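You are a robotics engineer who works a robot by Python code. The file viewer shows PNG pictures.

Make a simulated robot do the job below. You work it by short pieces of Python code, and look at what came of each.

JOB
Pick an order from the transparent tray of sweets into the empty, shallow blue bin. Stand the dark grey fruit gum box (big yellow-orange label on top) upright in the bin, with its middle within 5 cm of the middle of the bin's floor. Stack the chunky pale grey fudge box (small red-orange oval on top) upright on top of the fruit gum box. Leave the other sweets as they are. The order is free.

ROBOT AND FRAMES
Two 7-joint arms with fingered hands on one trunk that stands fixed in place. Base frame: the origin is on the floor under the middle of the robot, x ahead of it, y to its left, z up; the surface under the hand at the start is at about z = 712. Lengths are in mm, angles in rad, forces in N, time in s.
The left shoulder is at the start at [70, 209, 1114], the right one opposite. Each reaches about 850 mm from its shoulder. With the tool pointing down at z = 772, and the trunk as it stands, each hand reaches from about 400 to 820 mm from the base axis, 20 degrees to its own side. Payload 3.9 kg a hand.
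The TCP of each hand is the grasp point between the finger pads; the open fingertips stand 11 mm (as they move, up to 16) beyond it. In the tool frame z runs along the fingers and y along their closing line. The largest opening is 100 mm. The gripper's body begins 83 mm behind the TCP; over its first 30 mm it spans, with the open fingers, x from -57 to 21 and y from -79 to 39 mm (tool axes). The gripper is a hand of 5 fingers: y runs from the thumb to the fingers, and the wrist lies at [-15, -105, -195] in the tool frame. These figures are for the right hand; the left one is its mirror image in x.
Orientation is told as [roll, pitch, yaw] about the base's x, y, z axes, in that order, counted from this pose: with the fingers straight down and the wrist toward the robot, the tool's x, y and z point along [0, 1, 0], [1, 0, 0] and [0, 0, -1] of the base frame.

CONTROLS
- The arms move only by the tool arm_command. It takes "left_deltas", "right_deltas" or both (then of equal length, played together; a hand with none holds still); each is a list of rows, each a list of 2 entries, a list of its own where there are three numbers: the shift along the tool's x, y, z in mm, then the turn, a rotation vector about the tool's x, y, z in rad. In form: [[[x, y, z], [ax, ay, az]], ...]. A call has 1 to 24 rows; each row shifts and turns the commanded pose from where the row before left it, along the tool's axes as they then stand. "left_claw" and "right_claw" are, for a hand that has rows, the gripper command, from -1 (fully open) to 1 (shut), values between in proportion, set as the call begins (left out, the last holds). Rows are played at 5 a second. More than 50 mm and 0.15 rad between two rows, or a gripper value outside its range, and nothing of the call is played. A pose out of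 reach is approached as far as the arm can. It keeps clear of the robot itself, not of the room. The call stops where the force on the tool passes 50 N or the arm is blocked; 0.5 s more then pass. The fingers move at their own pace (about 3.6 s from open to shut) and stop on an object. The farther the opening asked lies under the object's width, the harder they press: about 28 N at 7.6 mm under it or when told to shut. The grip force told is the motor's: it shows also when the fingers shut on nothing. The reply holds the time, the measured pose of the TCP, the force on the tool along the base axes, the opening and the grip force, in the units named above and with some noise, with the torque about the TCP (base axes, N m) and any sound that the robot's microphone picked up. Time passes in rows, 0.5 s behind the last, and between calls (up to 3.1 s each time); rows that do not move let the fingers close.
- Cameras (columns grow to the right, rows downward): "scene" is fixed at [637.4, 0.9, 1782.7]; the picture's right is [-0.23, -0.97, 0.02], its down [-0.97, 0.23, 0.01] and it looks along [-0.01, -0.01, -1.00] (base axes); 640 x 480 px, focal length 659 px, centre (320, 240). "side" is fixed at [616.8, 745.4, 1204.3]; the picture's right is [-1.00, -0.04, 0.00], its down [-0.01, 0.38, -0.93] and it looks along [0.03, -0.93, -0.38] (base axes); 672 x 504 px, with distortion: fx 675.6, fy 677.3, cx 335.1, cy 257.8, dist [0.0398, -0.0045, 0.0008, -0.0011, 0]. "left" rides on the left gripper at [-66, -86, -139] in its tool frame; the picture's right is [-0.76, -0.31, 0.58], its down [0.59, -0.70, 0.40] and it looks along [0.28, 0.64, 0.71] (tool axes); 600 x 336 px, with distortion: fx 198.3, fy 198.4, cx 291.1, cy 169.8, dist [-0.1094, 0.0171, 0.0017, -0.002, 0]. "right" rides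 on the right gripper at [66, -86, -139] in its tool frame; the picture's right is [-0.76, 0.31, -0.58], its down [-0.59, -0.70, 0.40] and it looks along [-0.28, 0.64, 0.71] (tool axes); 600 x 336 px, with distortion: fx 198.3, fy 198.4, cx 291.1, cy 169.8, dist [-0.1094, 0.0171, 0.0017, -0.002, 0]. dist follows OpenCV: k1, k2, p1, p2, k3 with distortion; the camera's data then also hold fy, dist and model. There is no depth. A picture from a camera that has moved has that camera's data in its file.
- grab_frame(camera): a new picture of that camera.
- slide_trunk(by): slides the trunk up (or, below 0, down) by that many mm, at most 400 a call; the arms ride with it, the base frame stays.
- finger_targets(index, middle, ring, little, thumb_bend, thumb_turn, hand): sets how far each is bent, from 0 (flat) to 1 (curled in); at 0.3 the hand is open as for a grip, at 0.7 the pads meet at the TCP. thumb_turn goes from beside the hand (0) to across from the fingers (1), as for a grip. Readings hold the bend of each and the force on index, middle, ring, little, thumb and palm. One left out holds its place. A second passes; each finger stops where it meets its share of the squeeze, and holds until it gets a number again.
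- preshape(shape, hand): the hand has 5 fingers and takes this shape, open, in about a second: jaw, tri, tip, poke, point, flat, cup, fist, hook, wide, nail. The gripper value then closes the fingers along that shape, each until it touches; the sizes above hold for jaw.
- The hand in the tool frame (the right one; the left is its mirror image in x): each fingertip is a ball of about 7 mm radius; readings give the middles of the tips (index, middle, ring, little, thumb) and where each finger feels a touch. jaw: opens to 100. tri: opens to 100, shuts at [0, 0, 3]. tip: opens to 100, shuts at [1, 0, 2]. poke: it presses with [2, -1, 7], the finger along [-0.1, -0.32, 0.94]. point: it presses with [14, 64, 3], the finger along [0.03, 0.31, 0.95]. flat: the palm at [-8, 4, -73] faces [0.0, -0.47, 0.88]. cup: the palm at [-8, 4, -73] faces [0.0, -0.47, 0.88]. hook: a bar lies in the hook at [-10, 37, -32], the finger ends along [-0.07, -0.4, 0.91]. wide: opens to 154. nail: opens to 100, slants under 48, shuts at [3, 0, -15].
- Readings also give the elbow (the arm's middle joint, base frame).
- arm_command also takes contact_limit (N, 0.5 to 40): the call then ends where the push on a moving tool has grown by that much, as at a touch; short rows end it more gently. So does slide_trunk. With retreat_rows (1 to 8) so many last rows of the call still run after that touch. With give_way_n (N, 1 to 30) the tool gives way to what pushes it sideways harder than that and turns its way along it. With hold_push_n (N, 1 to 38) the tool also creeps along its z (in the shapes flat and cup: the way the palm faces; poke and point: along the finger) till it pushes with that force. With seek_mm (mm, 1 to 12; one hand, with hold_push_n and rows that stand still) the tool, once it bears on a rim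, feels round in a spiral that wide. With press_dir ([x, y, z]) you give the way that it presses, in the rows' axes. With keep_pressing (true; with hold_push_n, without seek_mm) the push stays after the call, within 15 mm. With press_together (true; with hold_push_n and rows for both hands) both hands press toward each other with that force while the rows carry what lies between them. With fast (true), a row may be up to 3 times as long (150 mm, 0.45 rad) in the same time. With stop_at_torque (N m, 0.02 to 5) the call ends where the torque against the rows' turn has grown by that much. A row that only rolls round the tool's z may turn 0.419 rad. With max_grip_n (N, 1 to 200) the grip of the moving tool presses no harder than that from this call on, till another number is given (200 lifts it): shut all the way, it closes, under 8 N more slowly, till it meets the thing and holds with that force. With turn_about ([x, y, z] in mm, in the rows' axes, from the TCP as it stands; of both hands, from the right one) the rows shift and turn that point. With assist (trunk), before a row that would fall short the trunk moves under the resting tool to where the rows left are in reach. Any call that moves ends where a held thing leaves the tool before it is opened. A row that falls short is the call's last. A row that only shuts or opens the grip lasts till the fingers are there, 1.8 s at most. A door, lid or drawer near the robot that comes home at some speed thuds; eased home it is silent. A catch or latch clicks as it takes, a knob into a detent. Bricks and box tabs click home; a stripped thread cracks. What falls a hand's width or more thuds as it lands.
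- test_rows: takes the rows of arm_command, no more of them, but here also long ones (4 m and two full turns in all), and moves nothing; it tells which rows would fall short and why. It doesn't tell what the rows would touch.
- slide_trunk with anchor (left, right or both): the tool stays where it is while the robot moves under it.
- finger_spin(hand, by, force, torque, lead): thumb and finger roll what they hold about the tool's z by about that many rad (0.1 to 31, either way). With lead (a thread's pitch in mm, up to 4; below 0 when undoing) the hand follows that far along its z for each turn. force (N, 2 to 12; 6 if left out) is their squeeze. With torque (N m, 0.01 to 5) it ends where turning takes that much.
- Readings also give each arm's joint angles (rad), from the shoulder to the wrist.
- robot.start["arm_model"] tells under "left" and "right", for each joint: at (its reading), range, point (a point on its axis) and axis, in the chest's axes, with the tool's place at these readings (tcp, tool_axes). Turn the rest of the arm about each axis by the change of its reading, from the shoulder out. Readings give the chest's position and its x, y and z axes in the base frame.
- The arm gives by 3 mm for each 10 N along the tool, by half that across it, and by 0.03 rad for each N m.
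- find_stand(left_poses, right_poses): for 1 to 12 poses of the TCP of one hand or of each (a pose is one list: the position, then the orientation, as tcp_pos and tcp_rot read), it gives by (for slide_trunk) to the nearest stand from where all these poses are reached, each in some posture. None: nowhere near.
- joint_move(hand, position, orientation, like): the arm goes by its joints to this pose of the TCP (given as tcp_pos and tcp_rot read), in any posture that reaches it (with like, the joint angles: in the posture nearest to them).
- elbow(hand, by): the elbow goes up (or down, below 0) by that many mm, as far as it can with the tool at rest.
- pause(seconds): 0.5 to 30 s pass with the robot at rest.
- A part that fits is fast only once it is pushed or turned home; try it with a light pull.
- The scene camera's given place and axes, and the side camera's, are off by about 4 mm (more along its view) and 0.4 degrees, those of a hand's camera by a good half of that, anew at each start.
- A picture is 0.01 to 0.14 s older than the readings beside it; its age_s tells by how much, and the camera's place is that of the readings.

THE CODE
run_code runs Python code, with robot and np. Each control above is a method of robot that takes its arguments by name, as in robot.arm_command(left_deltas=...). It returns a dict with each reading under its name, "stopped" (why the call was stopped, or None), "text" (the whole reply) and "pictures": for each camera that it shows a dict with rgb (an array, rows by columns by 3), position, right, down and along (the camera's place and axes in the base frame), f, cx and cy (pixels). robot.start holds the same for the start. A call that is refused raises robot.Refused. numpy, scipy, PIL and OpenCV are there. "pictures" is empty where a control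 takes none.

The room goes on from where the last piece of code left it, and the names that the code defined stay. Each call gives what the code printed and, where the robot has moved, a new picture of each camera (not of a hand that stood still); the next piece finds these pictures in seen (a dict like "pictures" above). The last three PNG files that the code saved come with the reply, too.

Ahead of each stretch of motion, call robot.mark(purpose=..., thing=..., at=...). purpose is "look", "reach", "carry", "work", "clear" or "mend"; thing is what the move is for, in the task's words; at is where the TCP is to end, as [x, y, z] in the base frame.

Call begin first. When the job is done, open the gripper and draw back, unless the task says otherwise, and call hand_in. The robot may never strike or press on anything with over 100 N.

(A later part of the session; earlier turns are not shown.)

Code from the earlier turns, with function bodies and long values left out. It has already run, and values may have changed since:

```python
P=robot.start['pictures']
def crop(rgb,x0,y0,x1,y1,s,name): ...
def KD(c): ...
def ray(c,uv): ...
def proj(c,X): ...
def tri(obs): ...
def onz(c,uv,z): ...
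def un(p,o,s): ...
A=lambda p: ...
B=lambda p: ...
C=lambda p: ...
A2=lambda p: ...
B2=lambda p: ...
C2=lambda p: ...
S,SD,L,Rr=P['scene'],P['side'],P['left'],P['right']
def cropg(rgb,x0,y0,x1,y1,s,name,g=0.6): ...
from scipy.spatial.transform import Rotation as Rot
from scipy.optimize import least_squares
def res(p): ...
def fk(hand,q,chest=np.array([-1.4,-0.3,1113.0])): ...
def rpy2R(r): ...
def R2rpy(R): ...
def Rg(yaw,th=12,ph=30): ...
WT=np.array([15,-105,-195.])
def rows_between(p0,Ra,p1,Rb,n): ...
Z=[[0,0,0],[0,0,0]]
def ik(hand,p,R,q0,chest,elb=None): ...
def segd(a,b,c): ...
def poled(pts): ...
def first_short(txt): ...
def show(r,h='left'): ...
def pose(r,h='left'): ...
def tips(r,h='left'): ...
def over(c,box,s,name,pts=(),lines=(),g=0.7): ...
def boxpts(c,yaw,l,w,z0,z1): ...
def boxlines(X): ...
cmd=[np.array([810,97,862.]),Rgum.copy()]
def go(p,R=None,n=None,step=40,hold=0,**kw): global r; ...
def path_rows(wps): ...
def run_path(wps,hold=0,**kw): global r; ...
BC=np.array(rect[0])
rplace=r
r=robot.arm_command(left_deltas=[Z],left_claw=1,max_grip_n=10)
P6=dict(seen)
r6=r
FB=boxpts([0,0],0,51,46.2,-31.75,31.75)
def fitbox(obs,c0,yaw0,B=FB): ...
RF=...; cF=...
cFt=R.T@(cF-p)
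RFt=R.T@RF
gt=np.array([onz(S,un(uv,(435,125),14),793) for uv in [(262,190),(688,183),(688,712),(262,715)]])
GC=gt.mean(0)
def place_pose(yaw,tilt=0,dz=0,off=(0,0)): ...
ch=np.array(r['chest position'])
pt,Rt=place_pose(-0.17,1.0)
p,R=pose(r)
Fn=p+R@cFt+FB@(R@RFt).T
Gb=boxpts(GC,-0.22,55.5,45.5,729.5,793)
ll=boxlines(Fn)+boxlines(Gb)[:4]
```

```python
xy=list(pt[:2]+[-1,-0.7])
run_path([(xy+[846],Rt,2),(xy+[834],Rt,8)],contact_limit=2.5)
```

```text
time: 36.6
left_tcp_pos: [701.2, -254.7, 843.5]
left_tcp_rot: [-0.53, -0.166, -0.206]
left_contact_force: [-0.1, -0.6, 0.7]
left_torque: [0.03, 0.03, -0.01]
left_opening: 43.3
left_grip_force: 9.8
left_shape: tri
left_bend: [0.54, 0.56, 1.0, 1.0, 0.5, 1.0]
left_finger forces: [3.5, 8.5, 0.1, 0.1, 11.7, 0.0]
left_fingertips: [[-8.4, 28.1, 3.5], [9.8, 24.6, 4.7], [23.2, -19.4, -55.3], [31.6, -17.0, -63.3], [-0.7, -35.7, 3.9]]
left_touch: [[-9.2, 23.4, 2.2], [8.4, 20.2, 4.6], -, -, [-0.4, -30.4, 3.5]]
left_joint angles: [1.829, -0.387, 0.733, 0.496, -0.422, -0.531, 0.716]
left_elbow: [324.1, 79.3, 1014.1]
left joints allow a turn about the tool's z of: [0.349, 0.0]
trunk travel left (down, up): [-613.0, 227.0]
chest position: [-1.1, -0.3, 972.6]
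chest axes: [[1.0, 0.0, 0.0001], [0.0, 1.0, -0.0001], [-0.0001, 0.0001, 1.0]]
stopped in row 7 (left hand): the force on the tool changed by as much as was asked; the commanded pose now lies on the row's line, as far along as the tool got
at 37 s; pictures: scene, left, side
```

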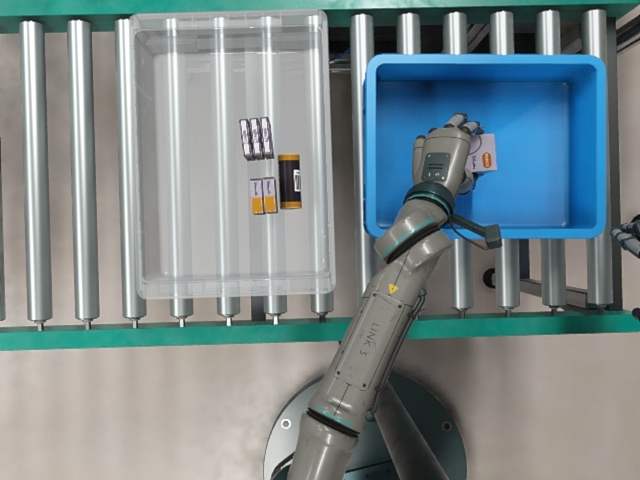

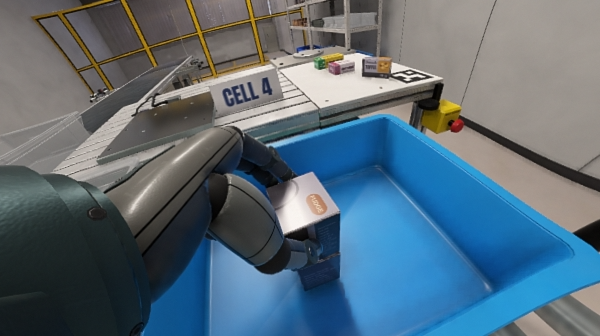

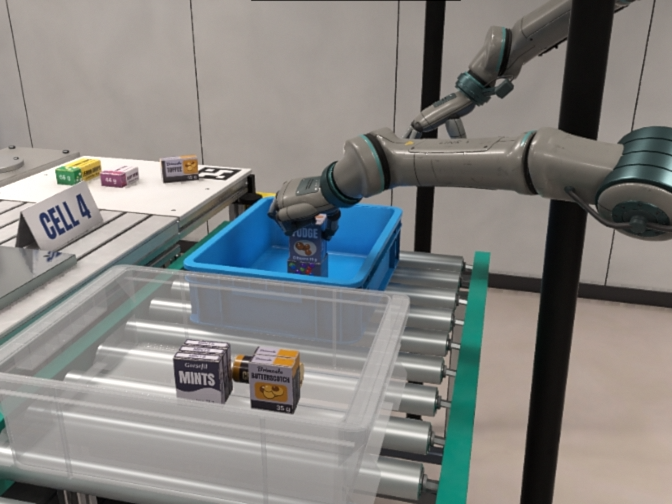

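```python
over(seen['side'],(265,195,355,285),11,'a.png')
over(seen['left'],(240,140,400,320),6,'c.png')
```

```text
at 37 s; pictures: a.png, c.png
```

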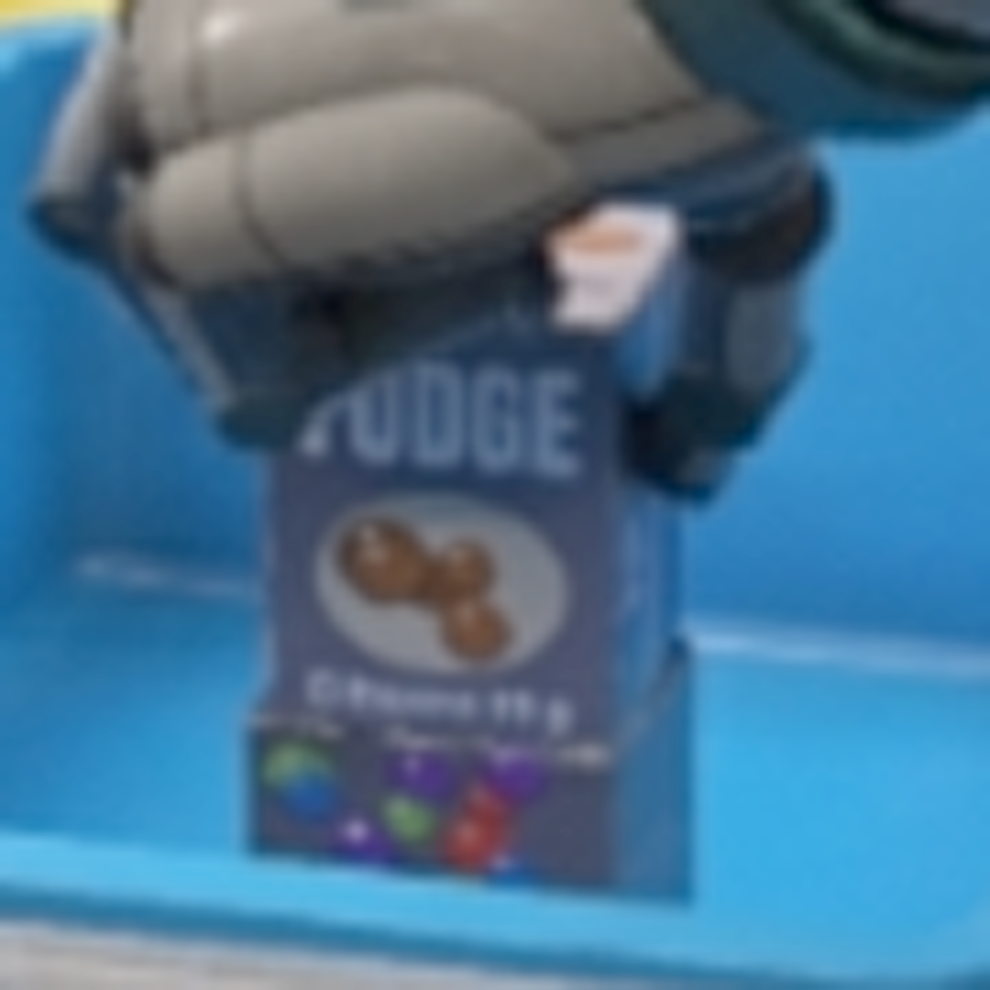

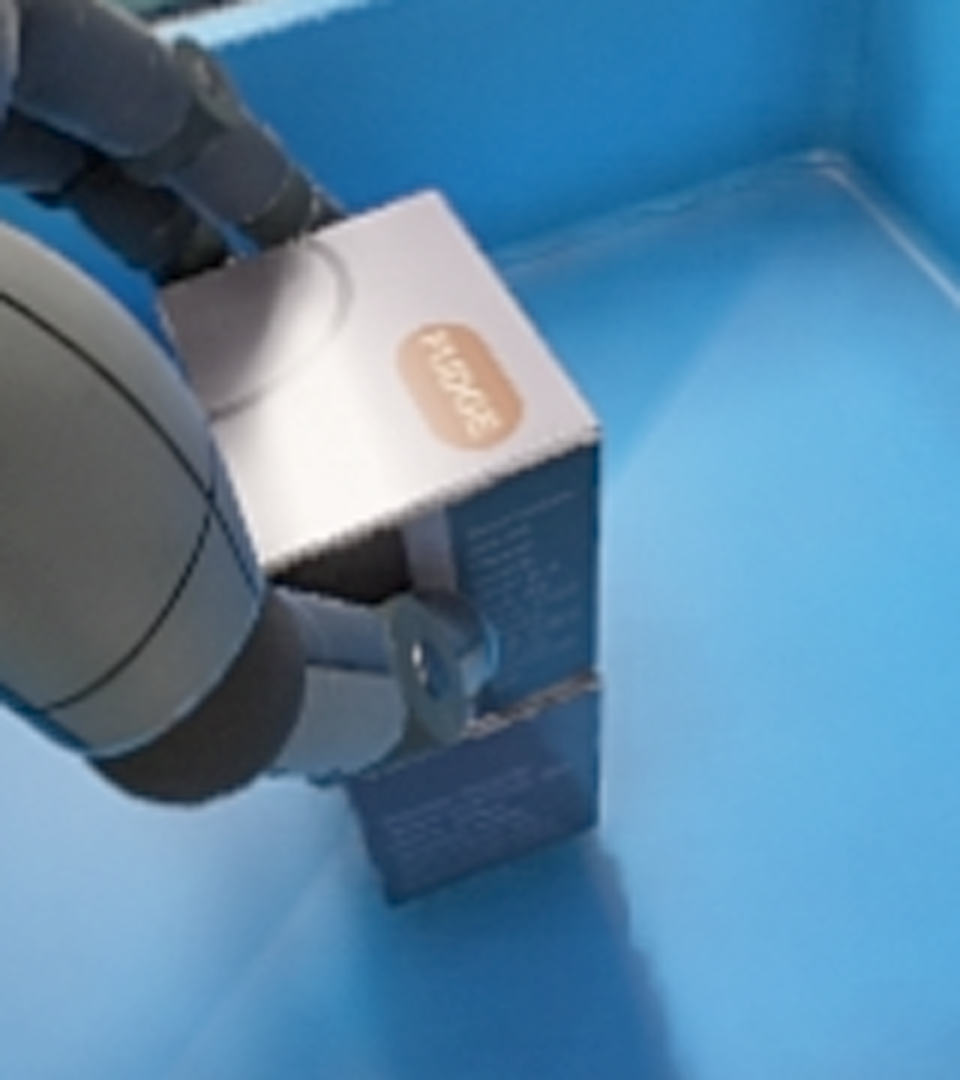

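```python
cmd[:]=[np.array(xy+[843.5]),Rt]
robot.mark(purpose='clear',thing='pale grey fudge box',at=[665,-70,975])
r=robot.arm_command(left_deltas=[Z],left_claw=-0.64);show(r)
assert r['left_opening']>75 and max(r['left_finger forces'])<0.6
b=cmd[0].copy()
run_path([(b+[0,18,52],Rt,2),(b+[-5,45,85],Rt,1),([665,-70,975],Rt,4)],left_claw=-1)
```

```text
stopped: None t 38.0
  tcp_pos [701.1, -256.1, 842.8]
  tcp_rot [-0.53, -0.166, -0.206]
  contact_force [0.1, 0.1, -0.1]
  torque [0.0, -0.01, -0.01]
  opening 82.8
  grip_force 0.0
  bend [0.37, 0.37, 0.94, 0.96, 0.37, 0.98]
  finger forces [0.1, 0.0, 0.0, 0.1, 0.0, 0.0]
  fingertips [[-9.4, 47.3, 2.0], [7.8, 48.0, 3.9], [24.5, -16.3, -41.7], [33.7, -16.0, -50.4], [-0.1, -48.3, 3.0]]
  joint angles [1.829, -0.391, 0.731, 0.492, -0.422, -0.531, 0.717]
  elbow [324.1, 79.3, 1014.1]
  chest [-1.0, -0.4, 972.6]
time: 39.9
left_tcp_pos: [667.4, -69.1, 976.8]
left_tcp_rot: [-0.53, -0.167, -0.206]
left_contact_force: [0.2, -0.3, 0.6]
left_torque: [0.02, 0.03, 0.02]
left_opening: 100.0
left_grip_force: 0.0
left_shape: tri
left_bend: [0.3, 0.3, 0.94, 0.96, 0.28, 0.98]
left_finger forces: [0.1, 0.1, 0.1, 0.0, 0.2, 0.0]
left_fingertips: [[-8.6, 54.7, 0.2], [8.2, 57.1, 4.3], [22.7, -16.3, -41.1], [33.2, -15.9, -48.8], [0.7, -57.6, 2.9]]
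left_joint angles: [2.36, 0.237, 0.784, 1.307, -0.424, -0.501, 0.634]
left_elbow: [287.7, 254.6, 1159.9]
left joints allow a turn about the tool's z of: [1.222, -1.222]
trunk travel left (down, up): [-613.0, 227.0]
chest position: [-1.0, -0.1, 972.4]
chest axes: [[1.0, 0.0, 0.0], [0.0, 1.0, -0.0003], [0.0, 0.0003, 1.0]]
at 40 s; pictures: scene, left, side
```

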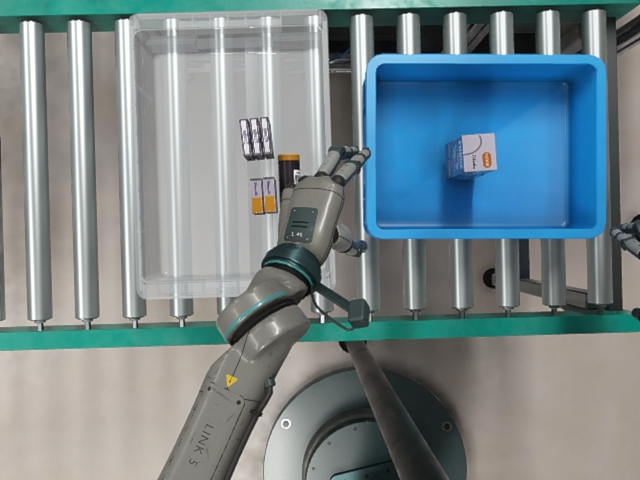

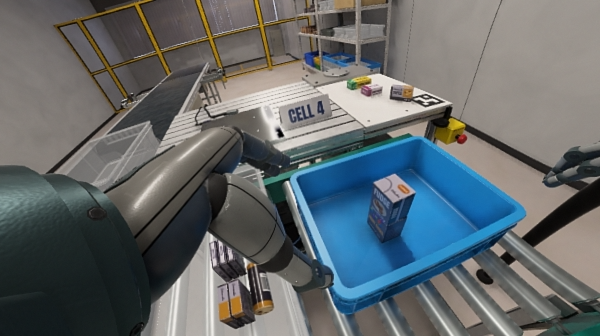

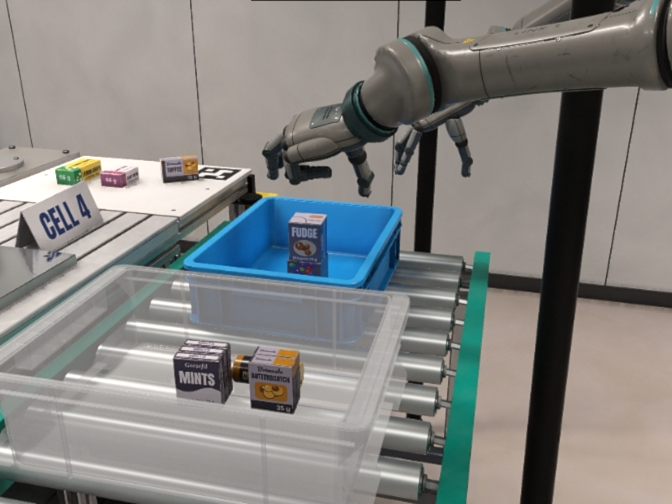

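```python
Fb=boxpts(GC,-0.17,51,46.2,794,858)
over(seen['scene'],(350,40,620,255),4,'a.png',[np.array([*BC,730])],boxlines(Gb)[4:8]+boxlines(Fb)[:4])
over(seen['side'],(255,190,365,290),9,'b.png')
im=np.hstack([P['scene']['rgb'][0:310,120:345],seen['scene']['rgb'][0:310,120:345]])
crop(im,0,0,450,310,3,'c.png')
print('gum box middle from bin middle, mm:',np.linalg.norm(GC[:2]-BC))
```

```text
gum box middle from bin middle, mm: 19.042094394963588
at 40 s; pictures: a.png, b.png, c.png
```

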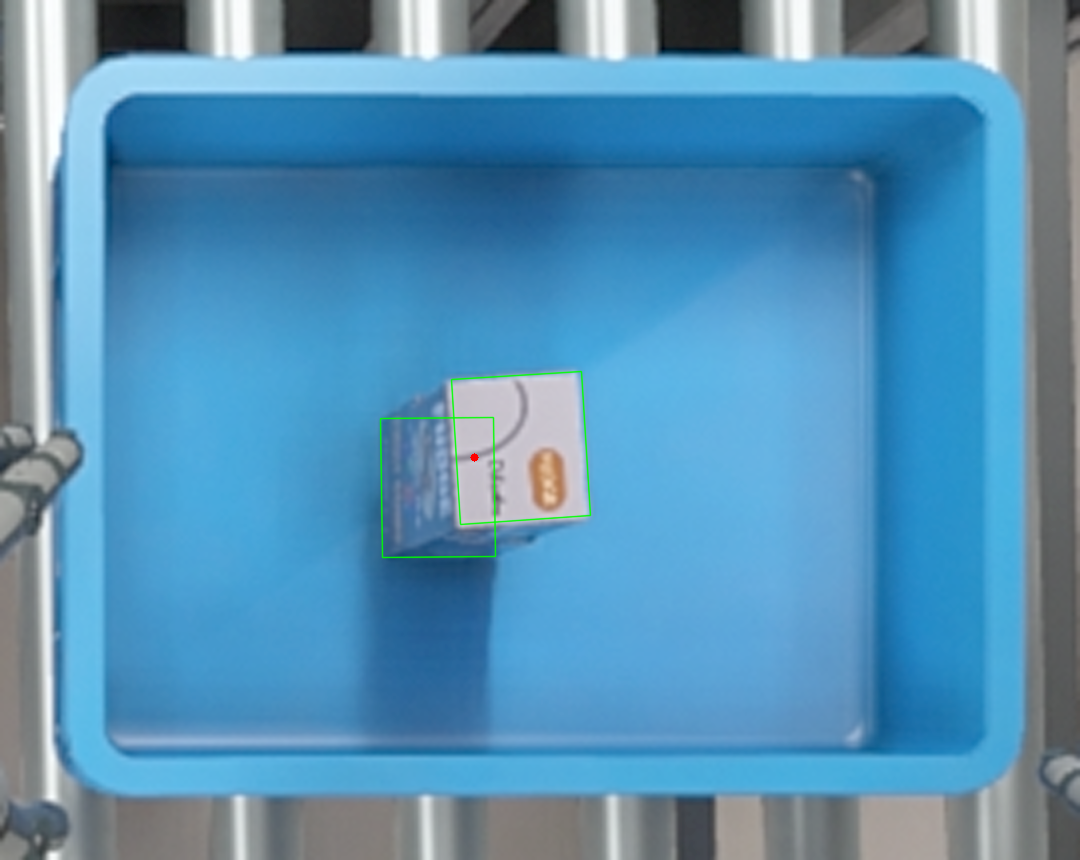

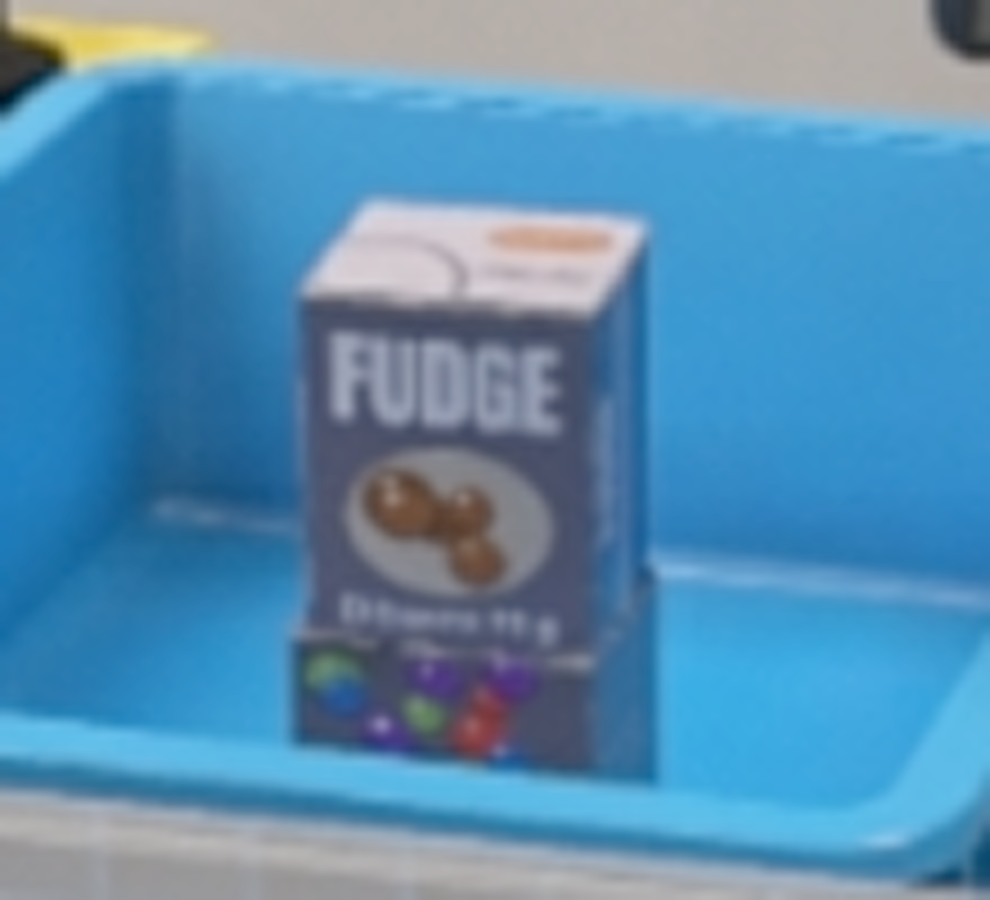

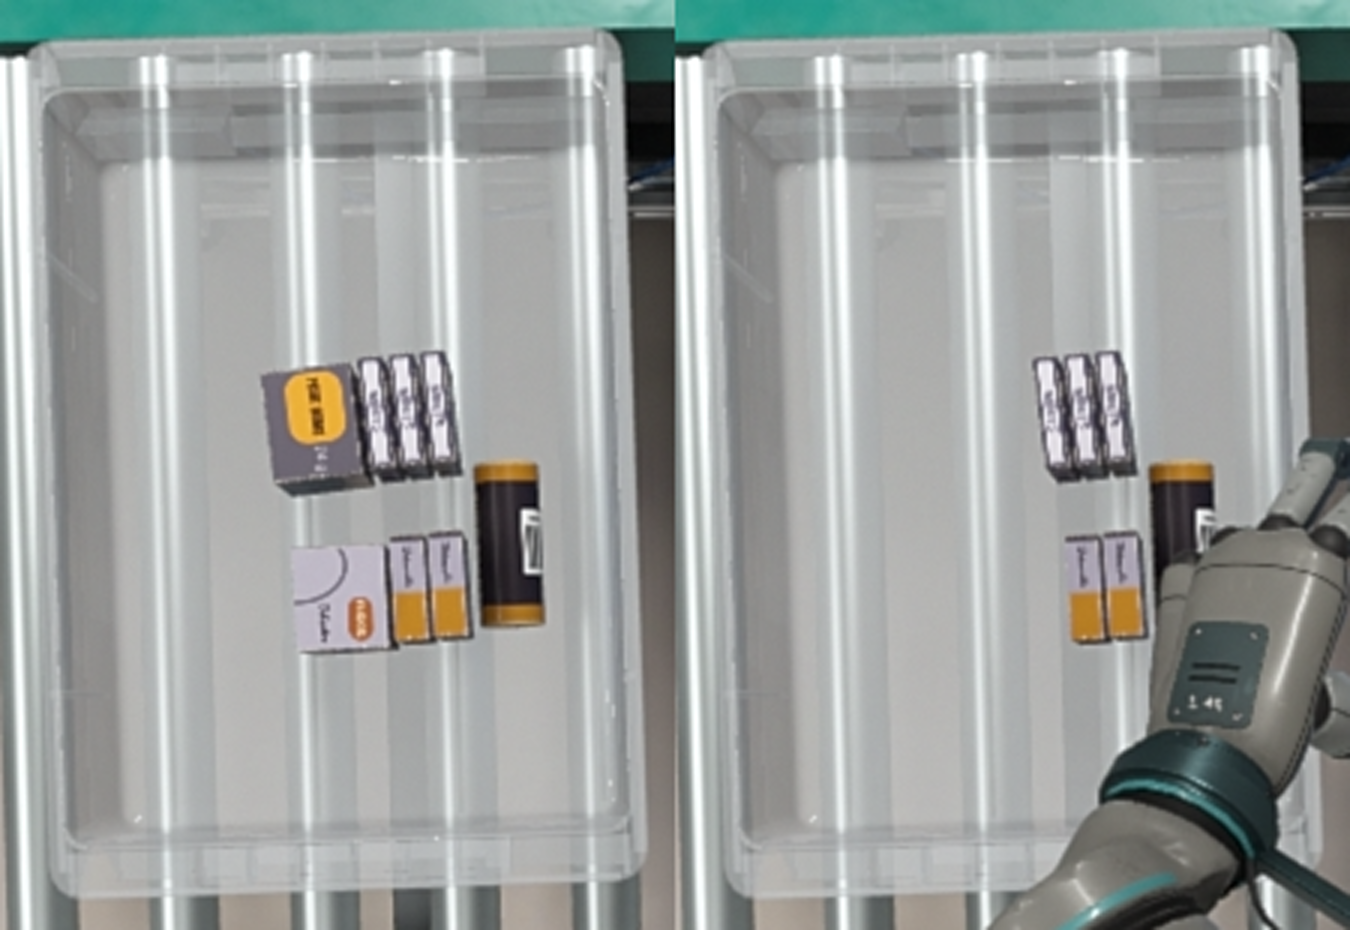

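Request:
hand_in()

```text
Handed in.
```

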